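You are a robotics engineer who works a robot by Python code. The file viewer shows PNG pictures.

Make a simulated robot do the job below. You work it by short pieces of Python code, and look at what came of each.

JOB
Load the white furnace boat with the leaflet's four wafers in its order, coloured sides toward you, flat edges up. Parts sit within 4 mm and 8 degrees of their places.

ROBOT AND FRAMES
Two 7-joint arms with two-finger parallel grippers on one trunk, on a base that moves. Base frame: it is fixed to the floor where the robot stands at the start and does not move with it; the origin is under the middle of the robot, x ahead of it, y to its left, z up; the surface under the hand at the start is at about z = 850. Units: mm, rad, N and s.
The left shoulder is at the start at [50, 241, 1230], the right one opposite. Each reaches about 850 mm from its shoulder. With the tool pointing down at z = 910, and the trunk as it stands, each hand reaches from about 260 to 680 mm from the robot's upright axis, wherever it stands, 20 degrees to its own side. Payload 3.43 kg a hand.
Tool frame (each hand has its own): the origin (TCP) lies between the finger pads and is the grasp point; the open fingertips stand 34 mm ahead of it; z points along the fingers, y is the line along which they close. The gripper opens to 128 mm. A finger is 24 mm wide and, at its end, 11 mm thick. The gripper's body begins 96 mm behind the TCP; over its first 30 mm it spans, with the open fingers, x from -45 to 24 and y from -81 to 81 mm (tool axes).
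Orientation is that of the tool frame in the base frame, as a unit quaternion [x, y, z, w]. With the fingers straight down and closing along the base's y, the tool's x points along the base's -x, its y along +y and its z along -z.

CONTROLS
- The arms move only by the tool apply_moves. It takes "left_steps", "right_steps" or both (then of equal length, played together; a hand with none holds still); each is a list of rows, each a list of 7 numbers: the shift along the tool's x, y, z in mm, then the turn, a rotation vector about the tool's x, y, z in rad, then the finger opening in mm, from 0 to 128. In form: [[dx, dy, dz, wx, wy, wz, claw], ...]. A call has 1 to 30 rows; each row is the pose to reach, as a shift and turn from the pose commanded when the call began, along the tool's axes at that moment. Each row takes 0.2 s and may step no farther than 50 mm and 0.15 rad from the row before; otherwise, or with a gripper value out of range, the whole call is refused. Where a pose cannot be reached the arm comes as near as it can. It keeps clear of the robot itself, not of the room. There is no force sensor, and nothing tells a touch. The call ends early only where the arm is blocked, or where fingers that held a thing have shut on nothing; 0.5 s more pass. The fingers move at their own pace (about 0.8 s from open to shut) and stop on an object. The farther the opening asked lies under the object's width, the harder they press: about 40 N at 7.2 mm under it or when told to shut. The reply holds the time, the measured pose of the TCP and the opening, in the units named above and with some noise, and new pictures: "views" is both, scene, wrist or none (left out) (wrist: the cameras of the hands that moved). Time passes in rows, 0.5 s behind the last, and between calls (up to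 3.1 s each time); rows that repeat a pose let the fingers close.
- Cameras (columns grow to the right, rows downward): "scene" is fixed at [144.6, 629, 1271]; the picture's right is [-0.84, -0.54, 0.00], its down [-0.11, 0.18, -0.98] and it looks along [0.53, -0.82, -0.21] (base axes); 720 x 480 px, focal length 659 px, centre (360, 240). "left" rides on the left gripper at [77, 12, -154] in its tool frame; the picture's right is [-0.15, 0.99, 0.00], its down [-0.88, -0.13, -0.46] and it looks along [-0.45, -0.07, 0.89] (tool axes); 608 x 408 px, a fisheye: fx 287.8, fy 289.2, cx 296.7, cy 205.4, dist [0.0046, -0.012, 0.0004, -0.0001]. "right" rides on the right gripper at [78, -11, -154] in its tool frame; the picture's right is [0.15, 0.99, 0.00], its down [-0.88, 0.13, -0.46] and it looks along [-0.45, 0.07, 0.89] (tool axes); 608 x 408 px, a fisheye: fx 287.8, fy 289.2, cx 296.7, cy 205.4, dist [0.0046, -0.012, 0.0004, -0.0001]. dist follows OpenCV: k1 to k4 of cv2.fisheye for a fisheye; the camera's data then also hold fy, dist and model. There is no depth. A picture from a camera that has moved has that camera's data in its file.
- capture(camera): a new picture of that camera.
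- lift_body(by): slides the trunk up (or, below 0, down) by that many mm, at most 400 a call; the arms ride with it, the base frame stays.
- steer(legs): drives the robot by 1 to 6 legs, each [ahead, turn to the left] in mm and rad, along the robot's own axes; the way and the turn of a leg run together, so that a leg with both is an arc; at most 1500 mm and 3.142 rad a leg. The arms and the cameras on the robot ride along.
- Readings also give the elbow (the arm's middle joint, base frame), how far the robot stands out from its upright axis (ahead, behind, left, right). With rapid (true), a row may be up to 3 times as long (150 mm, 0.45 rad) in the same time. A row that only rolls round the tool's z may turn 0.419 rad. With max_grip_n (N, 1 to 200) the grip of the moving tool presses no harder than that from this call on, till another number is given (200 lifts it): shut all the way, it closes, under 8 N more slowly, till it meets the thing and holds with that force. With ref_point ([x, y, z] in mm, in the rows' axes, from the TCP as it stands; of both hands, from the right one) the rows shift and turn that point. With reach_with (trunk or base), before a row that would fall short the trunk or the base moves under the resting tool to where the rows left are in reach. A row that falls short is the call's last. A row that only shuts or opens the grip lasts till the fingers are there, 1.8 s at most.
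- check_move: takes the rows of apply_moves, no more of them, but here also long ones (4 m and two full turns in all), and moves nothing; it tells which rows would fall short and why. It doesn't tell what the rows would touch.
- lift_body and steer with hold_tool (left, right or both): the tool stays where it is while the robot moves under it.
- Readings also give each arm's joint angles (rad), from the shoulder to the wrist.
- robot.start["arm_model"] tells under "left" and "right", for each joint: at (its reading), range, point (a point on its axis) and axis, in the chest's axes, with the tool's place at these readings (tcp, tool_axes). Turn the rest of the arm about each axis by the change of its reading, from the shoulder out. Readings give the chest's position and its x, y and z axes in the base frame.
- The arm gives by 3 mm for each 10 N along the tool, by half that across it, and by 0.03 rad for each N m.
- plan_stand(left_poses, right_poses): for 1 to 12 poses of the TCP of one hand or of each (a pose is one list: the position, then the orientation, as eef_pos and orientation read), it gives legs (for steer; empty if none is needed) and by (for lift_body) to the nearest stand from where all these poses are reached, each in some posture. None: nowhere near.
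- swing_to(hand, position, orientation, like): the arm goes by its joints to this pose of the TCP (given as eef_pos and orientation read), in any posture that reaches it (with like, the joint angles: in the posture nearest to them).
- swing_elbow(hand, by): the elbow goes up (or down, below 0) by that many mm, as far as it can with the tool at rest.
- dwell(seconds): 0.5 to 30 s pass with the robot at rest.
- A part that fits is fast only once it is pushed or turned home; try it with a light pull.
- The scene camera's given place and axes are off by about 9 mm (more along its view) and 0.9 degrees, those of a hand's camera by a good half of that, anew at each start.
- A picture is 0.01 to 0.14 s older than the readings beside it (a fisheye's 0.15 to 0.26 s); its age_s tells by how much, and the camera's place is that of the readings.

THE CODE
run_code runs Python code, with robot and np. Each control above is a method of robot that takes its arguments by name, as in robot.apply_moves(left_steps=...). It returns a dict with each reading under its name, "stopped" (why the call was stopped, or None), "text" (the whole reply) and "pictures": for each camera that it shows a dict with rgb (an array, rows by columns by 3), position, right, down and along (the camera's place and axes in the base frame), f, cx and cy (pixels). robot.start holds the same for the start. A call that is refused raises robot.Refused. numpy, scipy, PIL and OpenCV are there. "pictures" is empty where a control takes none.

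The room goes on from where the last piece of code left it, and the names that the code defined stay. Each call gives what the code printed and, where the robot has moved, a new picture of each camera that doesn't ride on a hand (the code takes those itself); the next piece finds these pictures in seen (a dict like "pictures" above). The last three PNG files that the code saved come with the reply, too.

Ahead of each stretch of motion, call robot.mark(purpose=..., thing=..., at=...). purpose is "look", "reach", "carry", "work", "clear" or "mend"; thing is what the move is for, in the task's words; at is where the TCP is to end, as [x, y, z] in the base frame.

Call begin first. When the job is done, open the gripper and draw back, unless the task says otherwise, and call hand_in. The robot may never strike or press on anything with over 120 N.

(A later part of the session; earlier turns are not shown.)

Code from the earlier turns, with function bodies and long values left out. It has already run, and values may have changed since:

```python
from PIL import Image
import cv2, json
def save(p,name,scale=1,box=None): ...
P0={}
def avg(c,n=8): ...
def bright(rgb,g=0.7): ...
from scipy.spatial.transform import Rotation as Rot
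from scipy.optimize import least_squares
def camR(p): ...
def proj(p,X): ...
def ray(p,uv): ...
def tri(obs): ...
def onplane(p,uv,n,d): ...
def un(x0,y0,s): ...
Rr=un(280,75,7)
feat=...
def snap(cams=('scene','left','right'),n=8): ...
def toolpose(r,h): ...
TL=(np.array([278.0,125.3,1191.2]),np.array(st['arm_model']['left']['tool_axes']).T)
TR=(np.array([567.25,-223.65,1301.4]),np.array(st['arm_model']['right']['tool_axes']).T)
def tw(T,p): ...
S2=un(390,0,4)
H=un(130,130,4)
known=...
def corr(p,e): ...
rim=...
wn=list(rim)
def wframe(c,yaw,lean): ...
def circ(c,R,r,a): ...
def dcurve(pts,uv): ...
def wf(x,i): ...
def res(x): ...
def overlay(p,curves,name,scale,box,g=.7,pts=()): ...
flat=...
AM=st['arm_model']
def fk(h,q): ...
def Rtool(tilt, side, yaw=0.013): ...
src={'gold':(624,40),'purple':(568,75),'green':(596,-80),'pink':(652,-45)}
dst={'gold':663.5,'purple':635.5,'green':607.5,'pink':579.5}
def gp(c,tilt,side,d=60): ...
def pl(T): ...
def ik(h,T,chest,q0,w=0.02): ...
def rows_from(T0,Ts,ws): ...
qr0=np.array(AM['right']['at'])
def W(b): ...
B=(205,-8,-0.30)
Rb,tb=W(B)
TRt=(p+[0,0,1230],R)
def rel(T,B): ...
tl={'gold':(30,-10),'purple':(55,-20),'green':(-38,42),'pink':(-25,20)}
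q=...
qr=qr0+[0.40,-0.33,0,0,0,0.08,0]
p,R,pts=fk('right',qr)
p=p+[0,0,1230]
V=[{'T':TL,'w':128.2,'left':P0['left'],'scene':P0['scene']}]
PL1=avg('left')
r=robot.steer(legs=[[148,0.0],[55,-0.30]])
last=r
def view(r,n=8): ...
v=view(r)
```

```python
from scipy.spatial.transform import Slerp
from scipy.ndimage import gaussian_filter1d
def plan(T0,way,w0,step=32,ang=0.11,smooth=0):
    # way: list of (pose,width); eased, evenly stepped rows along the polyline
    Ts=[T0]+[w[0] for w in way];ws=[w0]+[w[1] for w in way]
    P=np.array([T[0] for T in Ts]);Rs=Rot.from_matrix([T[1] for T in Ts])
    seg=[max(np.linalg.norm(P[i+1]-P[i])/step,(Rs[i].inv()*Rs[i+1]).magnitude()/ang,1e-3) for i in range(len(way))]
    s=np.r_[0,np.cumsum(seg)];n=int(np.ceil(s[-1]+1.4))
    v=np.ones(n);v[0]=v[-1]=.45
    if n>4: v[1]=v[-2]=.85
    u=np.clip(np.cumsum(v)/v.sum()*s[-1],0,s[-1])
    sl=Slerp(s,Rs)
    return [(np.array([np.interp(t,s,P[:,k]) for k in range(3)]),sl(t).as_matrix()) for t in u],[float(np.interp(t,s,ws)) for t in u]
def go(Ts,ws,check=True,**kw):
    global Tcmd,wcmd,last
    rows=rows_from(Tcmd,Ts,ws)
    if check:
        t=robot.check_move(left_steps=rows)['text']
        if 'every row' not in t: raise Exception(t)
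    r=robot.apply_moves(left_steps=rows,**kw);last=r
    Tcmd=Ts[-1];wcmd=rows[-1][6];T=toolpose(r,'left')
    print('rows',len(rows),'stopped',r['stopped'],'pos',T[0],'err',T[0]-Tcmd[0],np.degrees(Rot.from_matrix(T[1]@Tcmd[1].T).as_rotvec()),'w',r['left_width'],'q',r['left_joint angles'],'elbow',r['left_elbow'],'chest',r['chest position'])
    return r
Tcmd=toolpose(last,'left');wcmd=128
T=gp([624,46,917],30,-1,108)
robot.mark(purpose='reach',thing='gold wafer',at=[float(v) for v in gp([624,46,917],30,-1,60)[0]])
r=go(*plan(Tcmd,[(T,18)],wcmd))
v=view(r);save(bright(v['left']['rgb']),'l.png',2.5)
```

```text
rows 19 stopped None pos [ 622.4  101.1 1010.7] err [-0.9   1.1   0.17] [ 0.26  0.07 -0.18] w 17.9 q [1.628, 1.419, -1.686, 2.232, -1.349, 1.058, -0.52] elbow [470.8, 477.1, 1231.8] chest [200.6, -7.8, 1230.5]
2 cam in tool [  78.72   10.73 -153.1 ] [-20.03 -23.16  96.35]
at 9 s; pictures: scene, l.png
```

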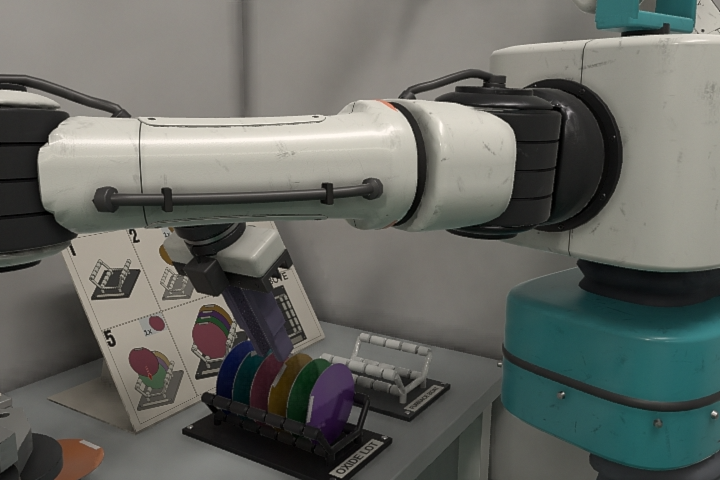

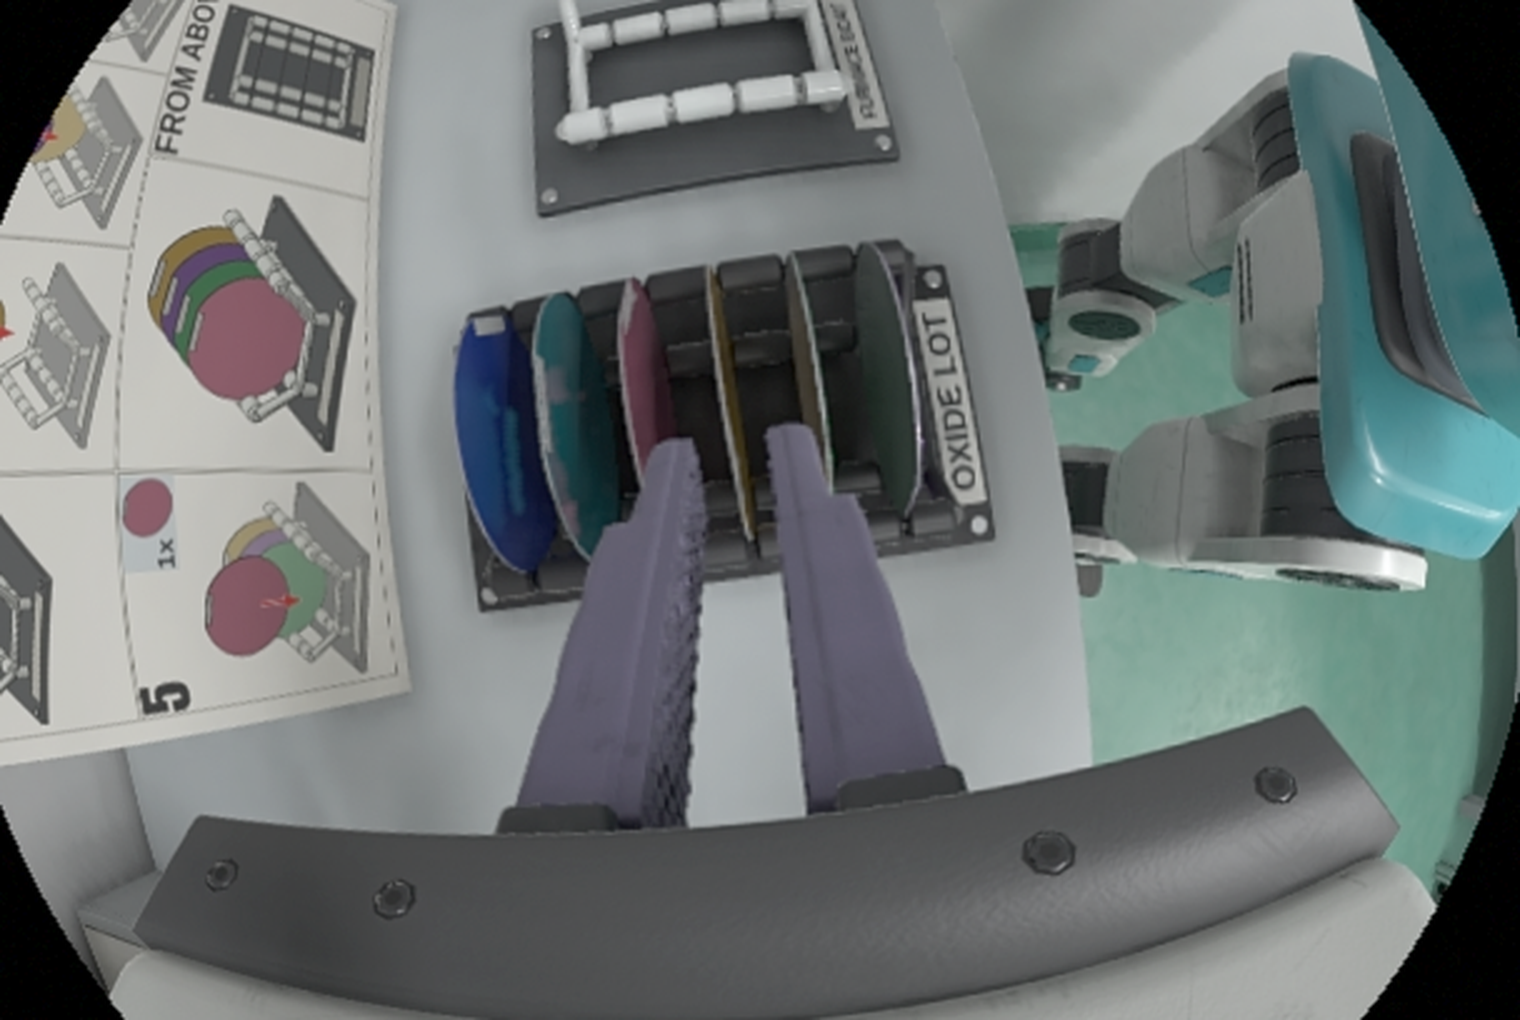

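```python
save(bright(V[2]['left']['rgb'],.6),'l.png',5,(170,0,410,260))
save(bright(V[1]['left']['rgb'],.6),'l1.png',7,(180,95,400,270))
save(bright(V[2]['scene']['rgb'],.6),'s.png',9,(200,280,350,400))
```

```text
at 9 s; pictures: l.png, l1.png, s.png
```

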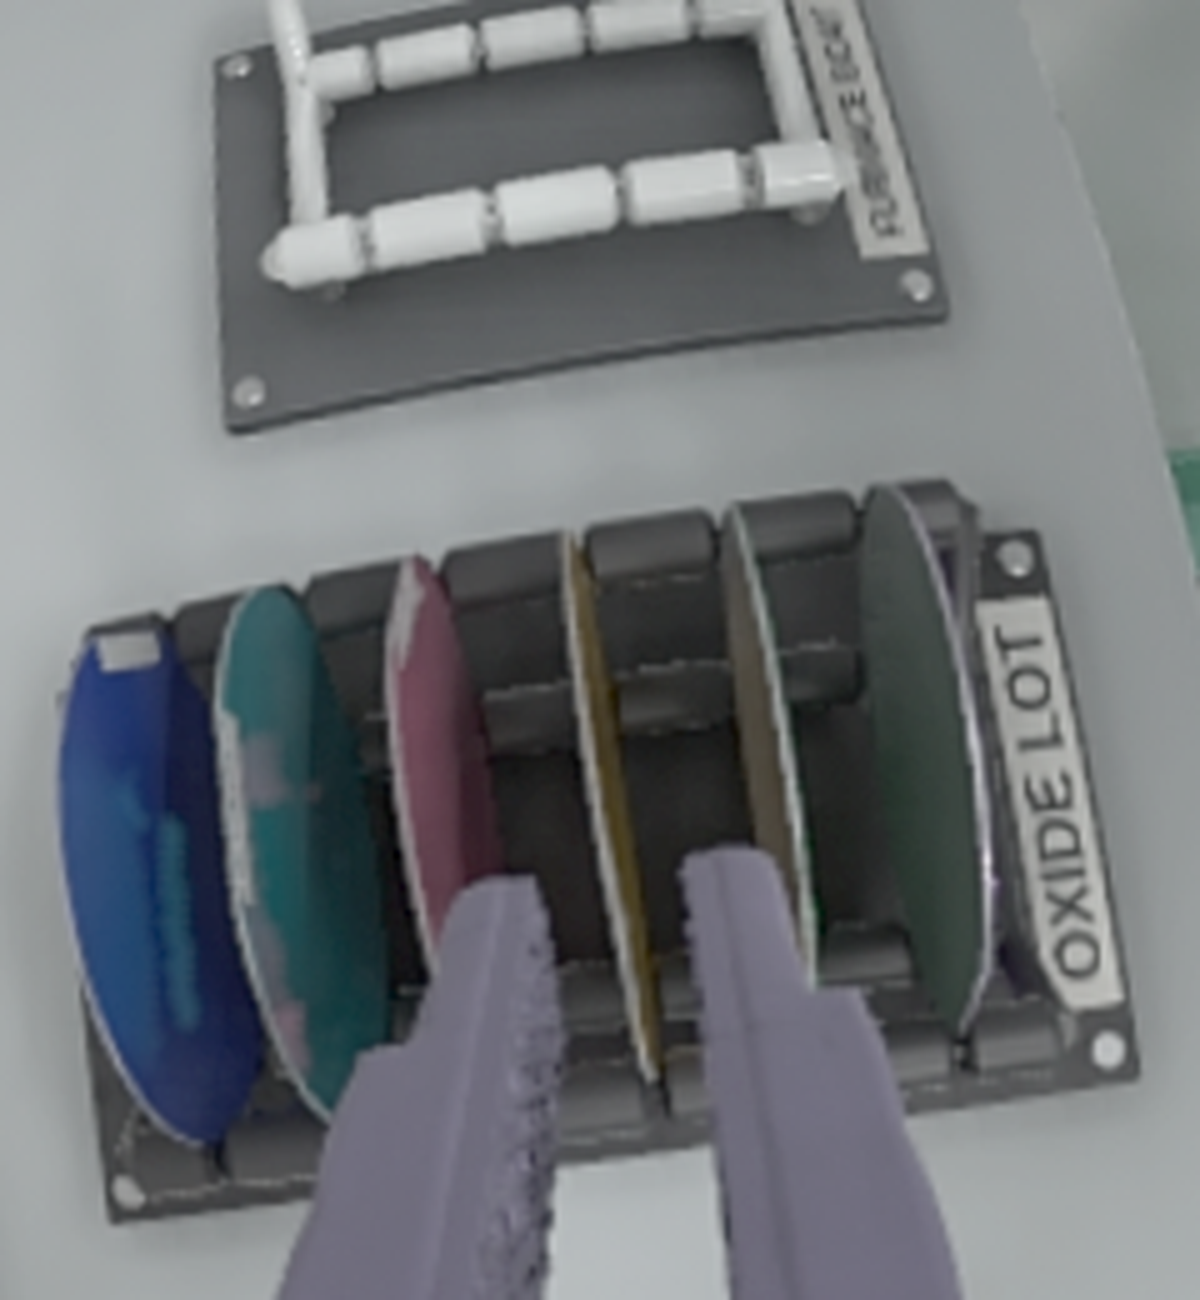

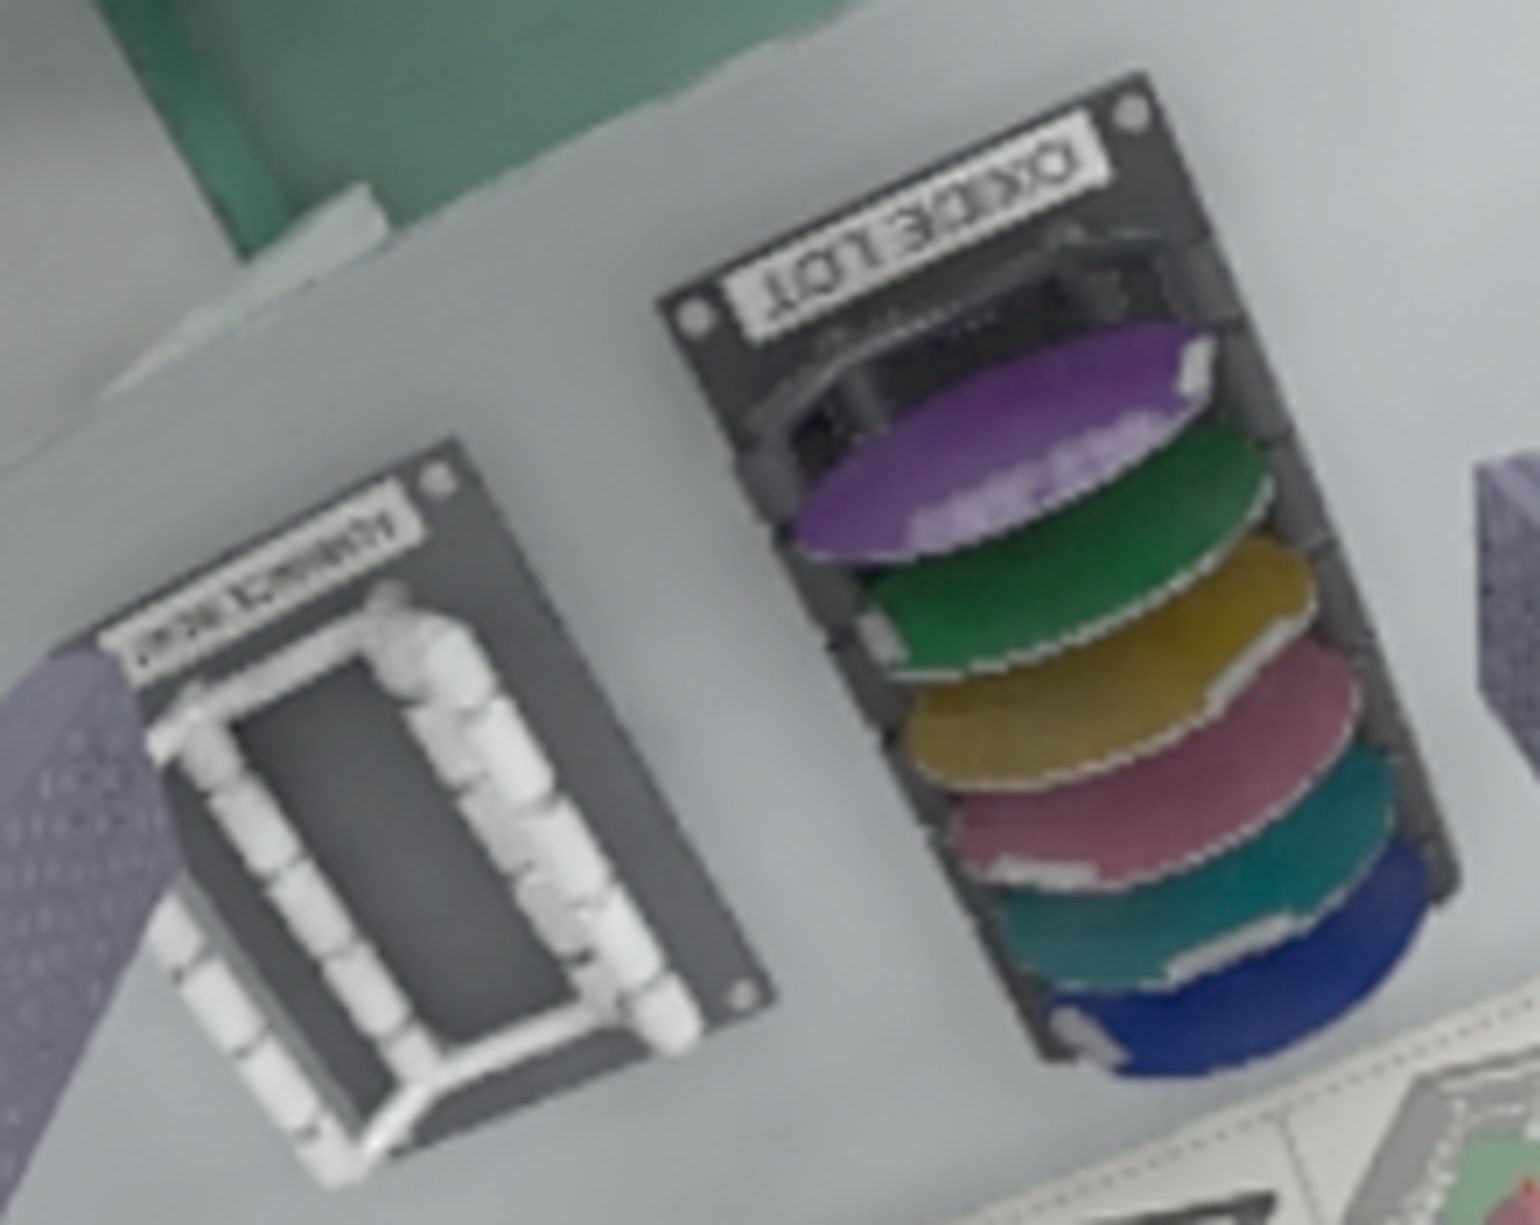

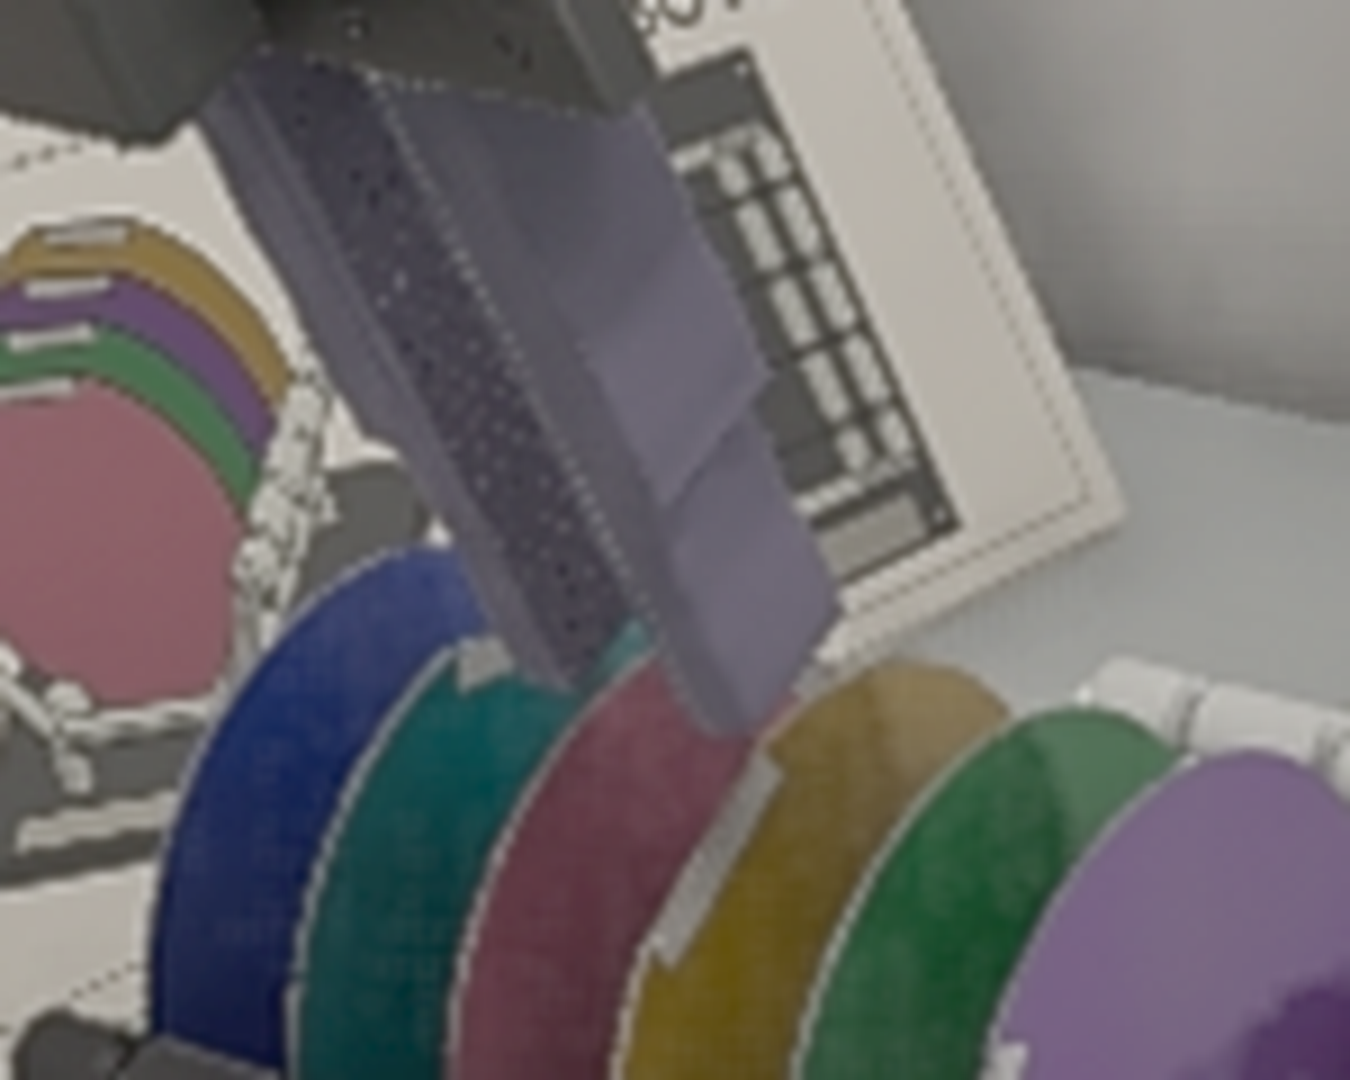

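```python
A2=un(170,0,5);A1=un(180,95,7);S4=un(200,280,9)
Rtc0=V[1]['T'][1].T@camR(V[1]['left']);ptc0=np.array([77,12,-154.])
OBS=[]   # (cam, name, uv, sigma)
for n,v in feat.items():
    if n[0] in 'WB':
        for c,uv in v.items(): OBS.append((0 if c=='left' else c,n,uv,1.0 if n[1]=='U' else .35))
OBS+=[('right','Bfr',Rr(665,851),.4),('right','Wfr',Rr(124,641),.6)]
def add(c,U,d,s):
    for n,a in d.items(): OBS.append((c,n,U(*a),s))
add(2,A2,dict(Wfr=(237,67),Wfl=(248,391),Wnl=(917,285),Bnr=(1015,557),Bnl=(1108,1050),Bfl=(127,1192),WUL4=(365,240),WUL3=(492,216),WUL2=(622,195),WUL1=(751,178),WLR4=(374,68),WLR3=(479,47),WLR2=(586,28),WLR1=(692,15)),.35)
add(2,A2,dict(BUL1=(963,1048)),.7)
add(1,A1,dict(Bnr=(697,317),Bnl=(1130,110),Wnl=(437,478),Wfl=(741,995)),.35)
add(1,A1,dict(WLR1=(228,788),WLR2=(286,873),WLR3=(342,956),WLR4=(395,1033),WUR2=(192,962),WUR3=(252,1048),WUR4=(308,1128)),2)
FO=[]  # (cam, view, tool point, uv)
for X,a in [([12,-64,34],(268,236)),([-12,-64,34],(303,352)),([12,64,34],(1044,128)),([-12,64,34],(1046,252))]: FO.append((0,0,X,H(*a)))
FO+=[(2,2,[12,-9,34],A2(532,876)),(2,2,[12,9,34],A2(681,858)),('scene',2,[-12,-9,34],S4(572,697)),('scene',2,[-12,9,34],S4(697,728))]
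FO+=[('scene',0,[-12,-64,34],S2(757,941)),('scene',0,[12,-64,34],S2(868,952)),('scene',0,[12,64,34],S2(688,1072))]
KN=[k for k in known[:4]+known[8:11]]
RIM=[]
for n,v in rim.items():
    for c,uv in v.items(): RIM.append((0 if c=='left' else c,n,np.array(uv),.7))
for n,a in dict(gold=[(566,560),(577,700),(598,830),(622,960),(645,1065)],green=[(737,520),(769,650),(794,800),(808,940)],purple=[(915,520),(950,620),(978,760),(988,900)],pink=[(393,700),(403,820),(423,930)],teal=[(219,680),(262,990),(300,1080)],blue=[(58,800),(75,950),(130,1075)]).items(): RIM.append((2,n,np.array([A2(*b) for b in a]),.5))
for n,a in dict(purple=[(870,561),(960,548),(1060,508),(1150,452),(1000,377),(900,435)],green=[(940,677),(1050,648),(1170,588),(1250,520)],gold=[(940,783),(1020,785),(1120,757)],pink=[(1130,886),(1230,845),(1310,780)],teal=[(1110,990),(1340,885)],blue=[(1180,1078),(1300,1042),(1400,960)]).items(): RIM.append((1,n,np.array([A1(*b) for b in a]),.6))
PAR={'he':(np.zeros(6),[5,5,12,.008,.008,.008]),'scene':(np.zeros(6),[7,7,15,.012,.012,.012]),'right':(np.zeros(6),[5,5,12,.008,.008,.008]),
'W':([579.5,-143,.013],[20,20,.1]),'B':([568,45,.013],[20,20,.1]),'geo':([859,28,56.5,42,38,52,906,27,873],[20,1,3,5,5,5,20,8,20]),'waf':([50,917],[2,10])}
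for n in wn: PAR[n]=([0,0,0],[.7,.02,.008])
def boatT(p,b): return np.array([p[b][0],p[b][1],0]),Rot.from_euler('z',p[b][2]).as_matrix()
def point(p,n):
    z0,pit,hy,dn,df,uy,uz,ly,lz=p['geo'];N=4 if n[0]=='W' else 6
    if n[1] in 'nf': l=[-dn if n[1]=='n' else (N-1)*pit+df,hy if n[2]=='l' else -hy,z0]
    else:
        sg=1 if n[2]=='L' else -1;l=[(int(n[3])-1)*pit]+([sg*uy,uz] if n[1]=='U' else [sg*ly,lz])
    return tw(boatT(p,n[0]),l)
def seat(p,b,i): return tw(boatT(p,b),[i*p['geo'][1],0,p['waf'][1]])
def wafT(p,n): return wframe(seat(p,'B',wn.index(n))+[p[n][0],0,0],p['B'][2]+p[n][2],p[n][1])
def toolT(p,i):
    e=p.get('v%d'%i,np.zeros(6));T=V[i]['T'];return T[0]+e[:3],Rot.from_rotvec(e[3:]).as_matrix()@T[1]
def cam(p,c,i=None):
    if c in ('scene','right'):
        q=corr(P0[c],p[c])
        if i is not None: q['rgb']=V[i]['scene']['rgb']
        return q
    T=toolT(p,c);q=dict(V[c]['left']);q['position']=tw(T,ptc0);q['right'],q['down'],q['along']=(T[1]@Rtc0).T
    return corr(q,p['he'])
AC=np.linspace(-np.pi,np.pi,181);SOL={};EXTRA=[]
def solve(show=True):
    global SOL
    for i in range(len(V)): PAR.setdefault('v%d'%i,(np.zeros(6),[.7,.7,.7,.003,.003,.003]))
    ks=list(PAR);ix=np.r_[0,np.cumsum([len(PAR[k][0]) for k in ks])]
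    m=np.concatenate([PAR[k][0] for k in ks]).astype(float);sg=np.concatenate([PAR[k][1] for k in ks]).astype(float)
    unp=lambda z:{k:(m+z*sg)[ix[j]:ix[j+1]] for j,k in enumerate(ks)}
    def res(z):
        p=unp(z);C={c:cam(p,c) for c in ['scene','right']+list(range(len(V)))};r=[]
        pt={n:point(p,n) for n in set(o[1] for o in OBS)};ro=np.zeros((len(OBS),2))
        for c in C:
            j=[k for k,o in enumerate(OBS) if o[0]==c]
            if j: ro[j]=(proj(C[c],[pt[OBS[k][1]] for k in j])-[OBS[k][2] for k in j])/np.array([OBS[k][3]*np.ones(2) for k in j])
        r.append(ro.ravel())
        for c,i,X,uv in FO: r.append((proj(C[c],tw(toolT(p,i),X))[0]-uv)/.8)
        for c,X,uv in KN: r.append((proj(C[c],X)[0]-uv)/1.2)
        for c,n,uv,s in RIM: r.append(dcurve(proj(C[c],circ(*wafT(p,n),p['waf'][0],AC)),uv)/s)
        for f in EXTRA: r.append(f(p,C))
        return np.r_[np.concatenate(r),z]
    z0=(np.concatenate([SOL.get(k,PAR[k][0]) for k in ks])-m)/sg
    so=least_squares(res,z0,loss='soft_l1',f_scale=2,max_nfev=8);SOL=unp(so.x)
    sd=np.sqrt(np.diag(np.linalg.inv(so.jac.T@so.jac)))*sg
    if show:
        with np.printoptions(precision=4):
            for j,k in enumerate(ks): print(k,SOL[k],'+-',sd[ix[j]:ix[j+1]] if k in('he','W','B','waf') else '')
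        print('rms',so.fun.std(),[(o[0],o[1],(so.fun[2*k:2*k+2]*o[3]).round(1)) for k,o in enumerate(OBS) if abs(so.fun[2*k:2*k+2]).max()>2])
        print('fingers',so.fun[2*len(OBS):2*len(OBS)+2*len(FO)])
    return so
import time;t=time.time();so=solve();print(time.time()-t)
def flatang(n,c,uv):
    cc,R=wafT(SOL,n);q=(onplane(cam(SOL,c),uv,R[:,0],R[:,0]@cc-.8)-cc)@R;a=np.degrees(np.arctan2(q[:,1],q[:,2]));print(n,c,a,a.mean().round(1),np.hypot(q[:,1],q[:,2]))
for n,v in flat.items():
    for c,uv in v.items(): flatang(n,0 if c=='left' else c,uv)
for n,a in dict(green=[(872,615),(895,660)],gold=[(1210,700),(1295,620)],pink=[(995,867),(1098,877)],purple=[(1200,340),(1190,395)]).items(): flatang(n,1,[A1(*b) for b in a])
T=toolT(SOL,2);c,R=wafT(SOL,'gold');print('gold in tool',T[1].T@(c-T[0]),T[1].T@R[:,0],'seat',seat(SOL,'B',2))
```

```text
he [-0.2302 -5.4403 15.6232  0.0066  0.01    0.0005] +- [0.5929 0.5485 0.7404 0.0024 0.0025 0.0026]
scene [ -2.5137   1.7626 -14.4667   0.0034  -0.0112  -0.0106] +- 
right [ 2.663   2.4067  3.282  -0.0067  0.0045  0.0027] +- 
W [ 580.4236 -142.2132    0.0206] +- [0.7718 0.8348 0.0031]
B [568.4865  47.4952   0.0182] +- [0.6878 0.6835 0.0028]
geo [856.0995  28.1042  57.0616  41.7918  41.6409  52.5848 902.7369  28.125  872.0155] +- 
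waf [ 49.8474 913.6202] +- [0.4279 1.0208]
purple [0.021  0.0012 0.    ] +- 
green [-0.1292 -0.0047  0.0001] +- 
gold [-0.0026 -0.0002  0.0001] +- 
pink [ 0.0807  0.0028 -0.0002] +- 
teal [-0.0266 -0.0011  0.0001] +- 
blue [-0.0822 -0.0021  0.0003] +- 
v0 [ 0.0492  0.1114  0.0232  0.0007 -0.0004  0.0008] +- 
v1 [-0.0822 -0.0103 -0.0482 -0.0001  0.0003  0.0004] +- 
v2 [-0.0495 -0.2038  0.0494 -0.0007  0.0005 -0.0011] +- 
rms 0.8629439841375427 [('scene', 'Bnl', array([0.5, 1. ])), (0, 'Wnl', array([0.3, 0.7])), ('scene', 'Wnr', array([-0.5, -1.1])), ('right', 'Wnr', array([-0. ,  0.7])), (2, 'Bfl', array([ 0.1, -1.2])), (2, 'BUL1', array([-1.6,  0.3])), (1, 'Wnl', array([0.4, 0.8])), (1, 'Wfl', array([1.1, 0.4]))]
fingers [ 0.31 -0.53  1.29  2.   -2.33 -0.39 -2.36  2.75  0.91  1.24 -1.34  0.82  0.82 -0.22 -1.73 -0.42 -1.18 -0.55 -0.57  0.07  0.33  0.83]
5.5765533447265625
purple scene [54.5  95.38] 74.9 [43.45 43.92]
purple 0 [92.09 56.91] 74.5 [46.25 47.33]
gold scene [18.61 59.07] 38.8 [44.01 44.48]
gold 0 [20.29 55.55] 37.9 [48.4  47.57]
teal scene [ 19.86 -20.85] -0.5 [43.65 44.01]
pink 0 [-63.54 -26.2 ] -44.9 [47.83 46.64]
pink scene [-24.61 -28.04] -26.3 [44.67 49.41]
green 0 [-61.68] -61.7 [46.2]
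green 1 [-98.43 -59.74] -79.1 [45.43 46.94]
gold 1 [20.87 57.22] 39.0 [47.09 47.98]
pink 1 [-63.57 -25.08] -44.3 [47.23 47.57]
purple 1 [92.75 53.69] 73.2 [46.76 47.5 ]
gold in tool [ -2.76  -2.04 110.32] [-0.01 -1.   -0.01] seat [624.69  48.52 913.62]
at 9 s; pictures: none, as the robot has not moved
```

```python
def G(c,tilt,yaw,d=60):
    R=Rtool(tilt,-1,yaw);return np.array(c,float)-d*R[:,2],R
def comp(T,k=1.):
    Tm=toolpose(last,'left');e=Rot.from_matrix(Tcmd[1]@Tm[1].T).as_rotvec()
    return T[0]+k*(Tcmd[0]-Tm[0]),Rot.from_rotvec(k*e).as_matrix()@T[1]
Tg=G(seat(SOL,'B',2),30,SOL['B'][2])
robot.mark(purpose='reach',thing='gold wafer',at=[float(v) for v in Tg[0]])
r=go(*plan(Tcmd,[(comp(Tg,.7),18)],wcmd,step=14))
v=view(r);save(bright(v['left']['rgb'],.6),'l.png',4,(140,0,440,300));save(bright(v['scene']['rgb'],.6),'s.png',9,(200,300,350,420))
T=v['T'];c,R=wafT(SOL,'gold');print('gold in tool',T[1].T@(c-T[0]),np.degrees(T[1].T@R[:,0]))
```

```text
rows 5 stopped None pos [622.6  78.8 965.5] err [-2.17  1.06  0.04] [ 0.1  -0.13 -0.28] w 17.9 q [1.602, 1.326, -1.833, 2.213, -1.478, 0.895, -0.457] elbow [494.6, 463.4, 1228.6] chest [200.6, -7.9, 1230.5]
3 cam in tool [  78.23   10.32 -152.57] [-20.13 -23.04  96.46]
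gold in tool [ 0.22 -1.45 60.09] [ -0.22 -57.3    0.07]
at 10 s; pictures: scene, l.png, s.png
```

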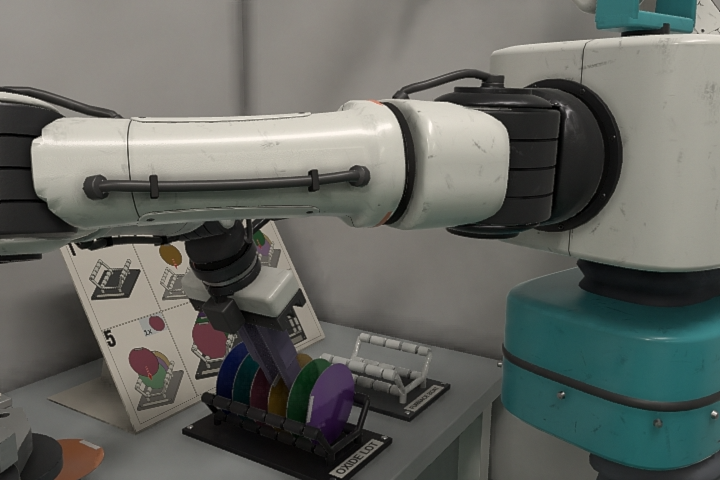

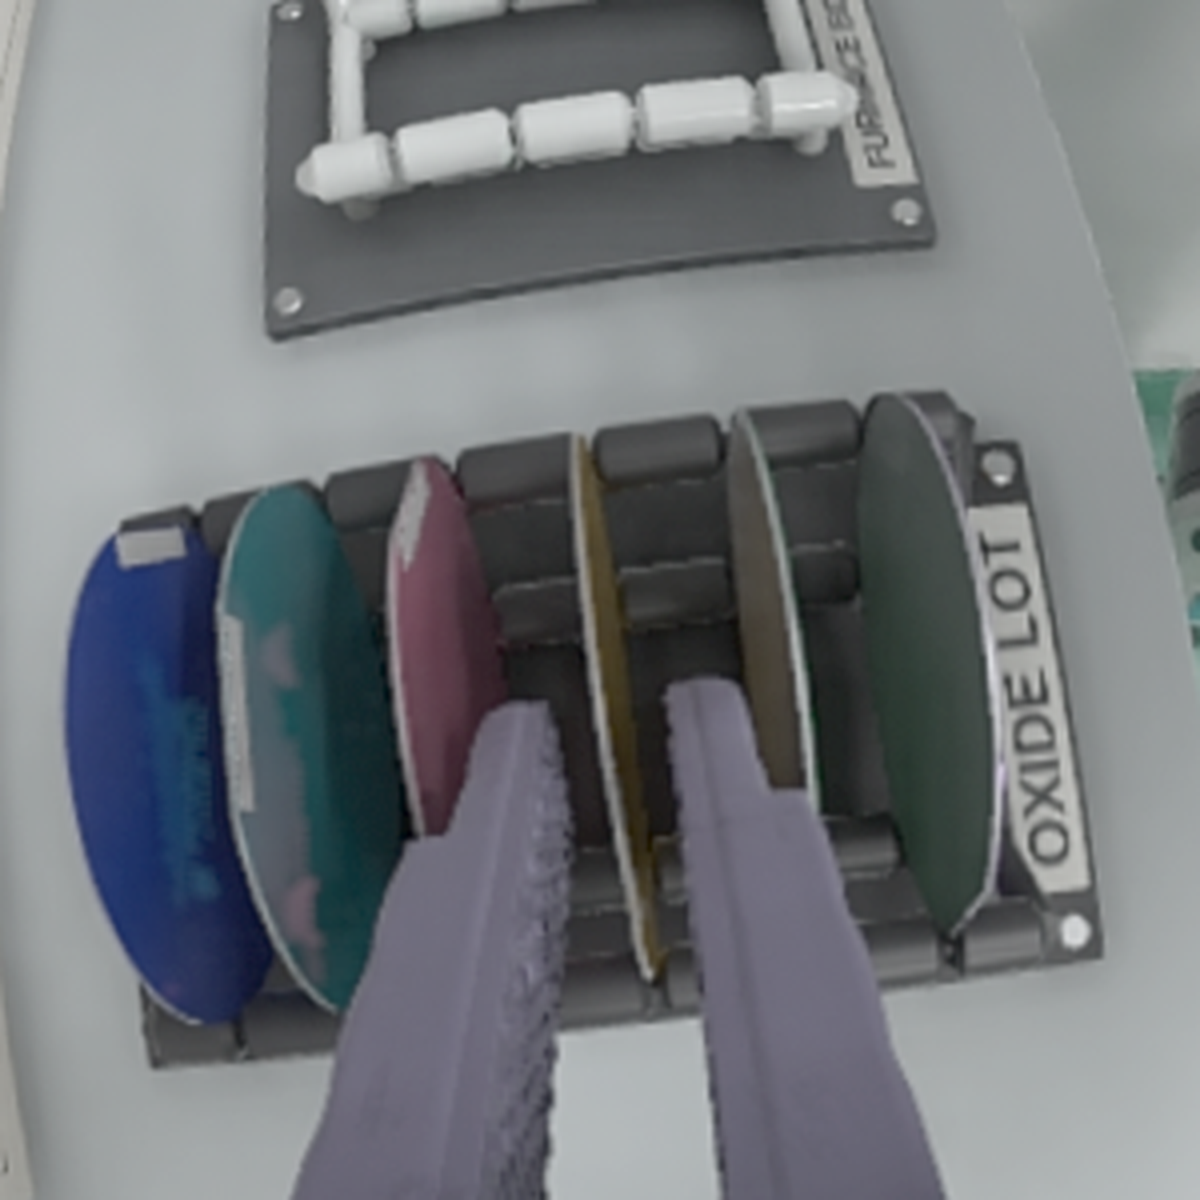

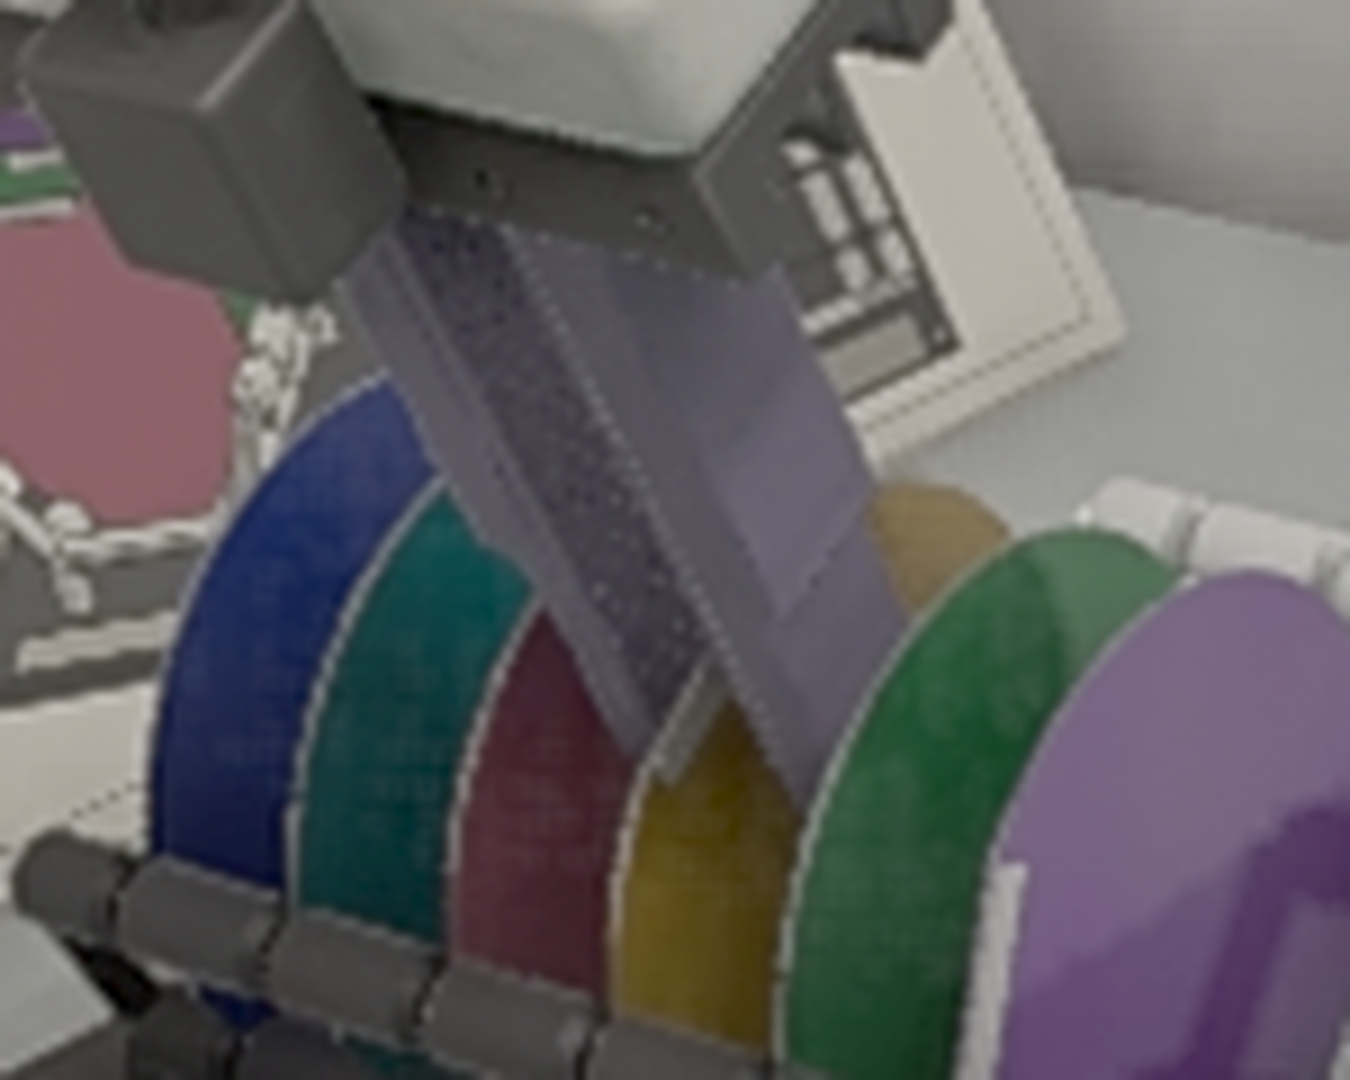

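```python
A3=un(140,0,4)
add(3,A3,dict(Wfr=(289,10),Wfl=(287,300),Wnl=(906,211),Bnr=(998,467),Bnl=(1075,931),WUL4=(394,157),WUL3=(515,137),WUL2=(635,119),WUL1=(757,106)),.35)
add(3,A3,dict(BUL1=(951,948),BUL3=(655,988),BUL6=(240,1032),BUR2=(726,437)),.8)
for n,a in dict(gold=[(574,450),(584,600),(604,750),(627,880),(644,965)],green=[(750,430),(778,550),(800,700),(810,780)],purple=[(935,425),(968,520),(992,660),(999,780)],pink=[(391,620),(398,730),(412,820)],teal=[(227,550),(262,900),(305,985)],blue=[(66,720),(85,870),(140,985)]).items(): RIM.append((3,n,np.array([A3(*b) for b in a]),.5))
def line(a,b,n=12): return np.linspace(a,b,n)
FE=[(3,[12,9],[(673,760),(692,880),(703,1040),(711,1120),(720,1195)]),(3,[-12,-9],[(570,820),(563,940),(556,1060),(552,1130),(547,1195)])]
def fe(p,C):
    out=[]
    for i,xy,a in FE:
        T=toolT(p,i);out.append(dcurve(proj(C[i],line(tw(T,xy+[34]),tw(T,xy+[-90]))),[A3(*b) for b in a])/1.0)
    return np.concatenate(out)
EXTRA=[fe]
so=solve()
print(fe(SOL,{3:cam(SOL,3)}))
def intool(n,i=-1):
    i%=len(V);T=toolT(SOL,i);c,R=wafT(SOL,n);print(n,'in tool',T[1].T@(c-T[0]),np.degrees(T[1].T@R[:,0]),'centre',c)
intool('gold')
```

```text
he [-1.358  -4.3535 16.3888  0.0089  0.0148 -0.0033] +- [0.2635 0.5029 0.6162 0.0022 0.0017 0.0024]
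scene [ -2.3886   4.9558 -13.7093   0.0084  -0.0114  -0.0123] +- 
right [ 1.2293  0.7275  4.4329 -0.0088  0.0102  0.004 ] +- 
W [ 579.1118 -140.7062    0.0191] +- [0.6843 0.7039 0.0027]
B [567.7705  47.9685   0.0193] +- [0.5576 0.5404 0.0025]
geo [858.5103  27.9605  56.7317  41.5093  41.0193  52.54   904.8363  29.5839 872.8907] +- 
waf [ 49.8234 914.9786] +- [0.4054 0.8892]
purple [ 0.0238  0.0023 -0.0066] +- 
green [-0.1191  0.0042 -0.0006] +- 
gold [-0.0615  0.0089 -0.0017] +- 
pink [ 0.2542  0.0109 -0.0055] +- 
teal [ 0.159  -0.0045  0.005 ] +- 
blue [-0.2844 -0.0037 -0.0034] +- 
v0 [ 0.1121 -0.1513 -0.1071 -0.0014 -0.0034 -0.0018] +- 
v1 [-0.7667  0.0201 -0.0687 -0.0012  0.0001  0.002 ] +- 
v2 [-0.5521 -0.399   0.5254 -0.0028  0.0011 -0.0085] +- 
v3 [ 0.7204  0.2532  0.1775 -0.0018  0.0027  0.0024] +- 
rms 0.7636119851250541 []
fingers [ 0.21 -2.37  0.99  0.52 -1.4  -1.33 -1.66  1.98  1.49 -0.32 -0.59 -0.61  1.11  0.03 -1.51 -0.14 -0.63 -0.69 -0.02  0.    0.28  0.03]
[-0.36 -1.74 -0.16 -0.05 -0.36  3.6   1.02  0.88  0.82  1.12]
gold in tool [ 0.45  0.26 58.91] [ -0.26 -57.29   0.47] centre [623.62  49.05 914.98]
at 10 s; pictures: none, as the robot has not moved
```

```python
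r=go([Tcmd],[0],max_grip_n=15)
v=view(r);save(bright(v['left']['rgb'],.6),'l.png',4,(140,0,440,300))
```

```text
rows 1 stopped None pos [622.6  78.8 965.9] err [-2.17  1.06  0.44] [ 0.01 -0.19 -0.18] w 0.9 q [1.602, 1.328, -1.831, 2.215, -1.48, 0.895, -0.456] elbow [494.6, 463.4, 1228.6] chest [200.7, -7.9, 1230.5]
4 cam in tool [  78.43   10.44 -152.37] [-20.22 -23.1   96.58]
at 15 s; pictures: scene, l.png
```

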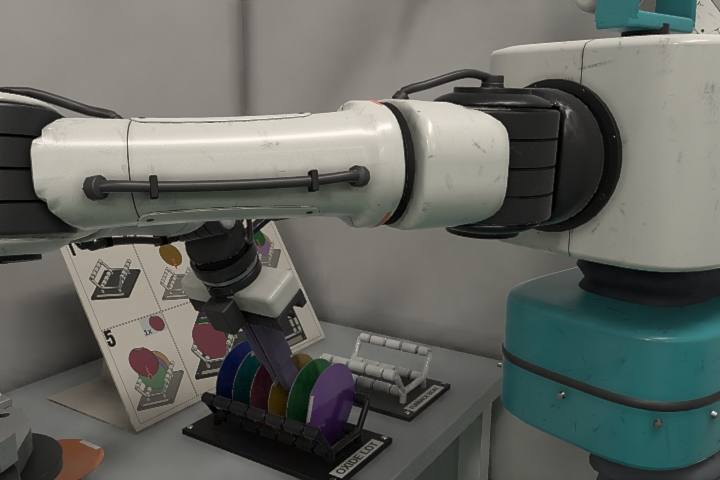

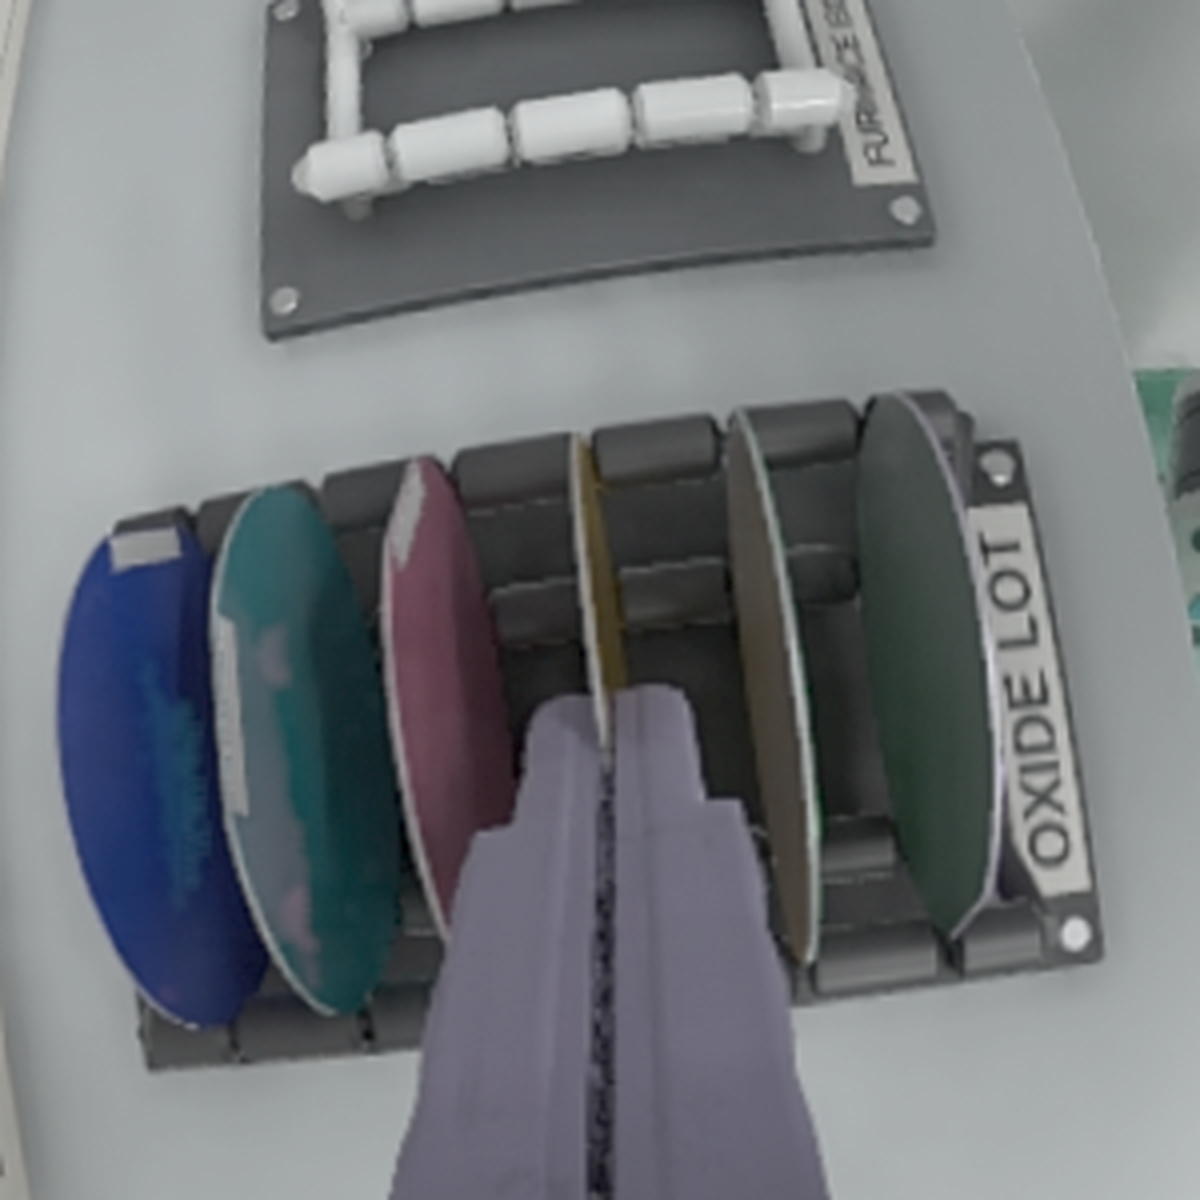

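```python
def gray(p): return cv2.cvtColor(p['rgb'],cv2.COLOR_RGB2GRAY).astype(np.float32)
def track(pa,pb,uv,h=10,s=6,guess=None):
    a=gray(pa);b=gray(pb);g=uv if guess is None else guess
    t=cv2.getRectSubPix(a,(2*h+1,2*h+1),tuple(map(float,uv)));w=cv2.getRectSubPix(b,(2*(h+s)+1,)*2,tuple(map(float,g)))
    k=8;m=cv2.matchTemplate(cv2.resize(w,None,fx=k,fy=k,interpolation=cv2.INTER_CUBIC),cv2.resize(t,None,fx=k,fy=k,interpolation=cv2.INTER_CUBIC),cv2.TM_CCOEFF_NORMED)
    _,mx,_,l=cv2.minMaxLoc(m);return np.array(g)+np.array(l)/k-s,mx
BS=np.array([[88,349],[157,359],[419,340],[510,314]],float)
for i,v in enumerate(V): print(i,[track(V[3]['left'],v['left'],u)[0]-u for u in BS],v['left']['f'])
for u in [A3(287,300),A3(906,211),A3(998,467),A3(1075,931),A3(150,545),A3(515,137),A3(228,700)]: print(u,track(V[3]['left'],V[4]['left'],u,7)[0]-u)
Image.fromarray(np.vstack([bright(V[3]['left']['rgb']),bright(V[4]['left']['rgb'])])).resize((1216,1632)).save('l.png')
```

```text
0 [array([-0.12,  0.12]), array([0., 0.]), array([ 0.  , -0.12]), array([ 0.  , -0.12])] 287.8
1 [array([-0.25,  0.  ]), array([0., 0.]), array([-0.12, -0.12]), array([-0.12, -0.12])] 287.8
2 [array([0., 0.]), array([0., 0.]), array([0., 0.]), array([0., 0.])] 287.8
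3 [array([0., 0.]), array([0., 0.]), array([0., 0.]), array([0., 0.])] 287.8
4 [array([0., 0.]), array([0., 0.]), array([0., 0.]), array([0., 0.])] 287.8
[211.25  74.5 ] [-1.   -0.12]
[366.    52.25] [-0.12 -0.38]
[389.   116.25] [-0.12 -0.12]
[408.25 232.25] [0.12 0.62]
[177.   135.75] [-1.12  0.25]
[268.25  33.75] [-1.   -0.25]
[196.5 174.5] [-2.   -5.88]
at 15 s; pictures: l.png
```

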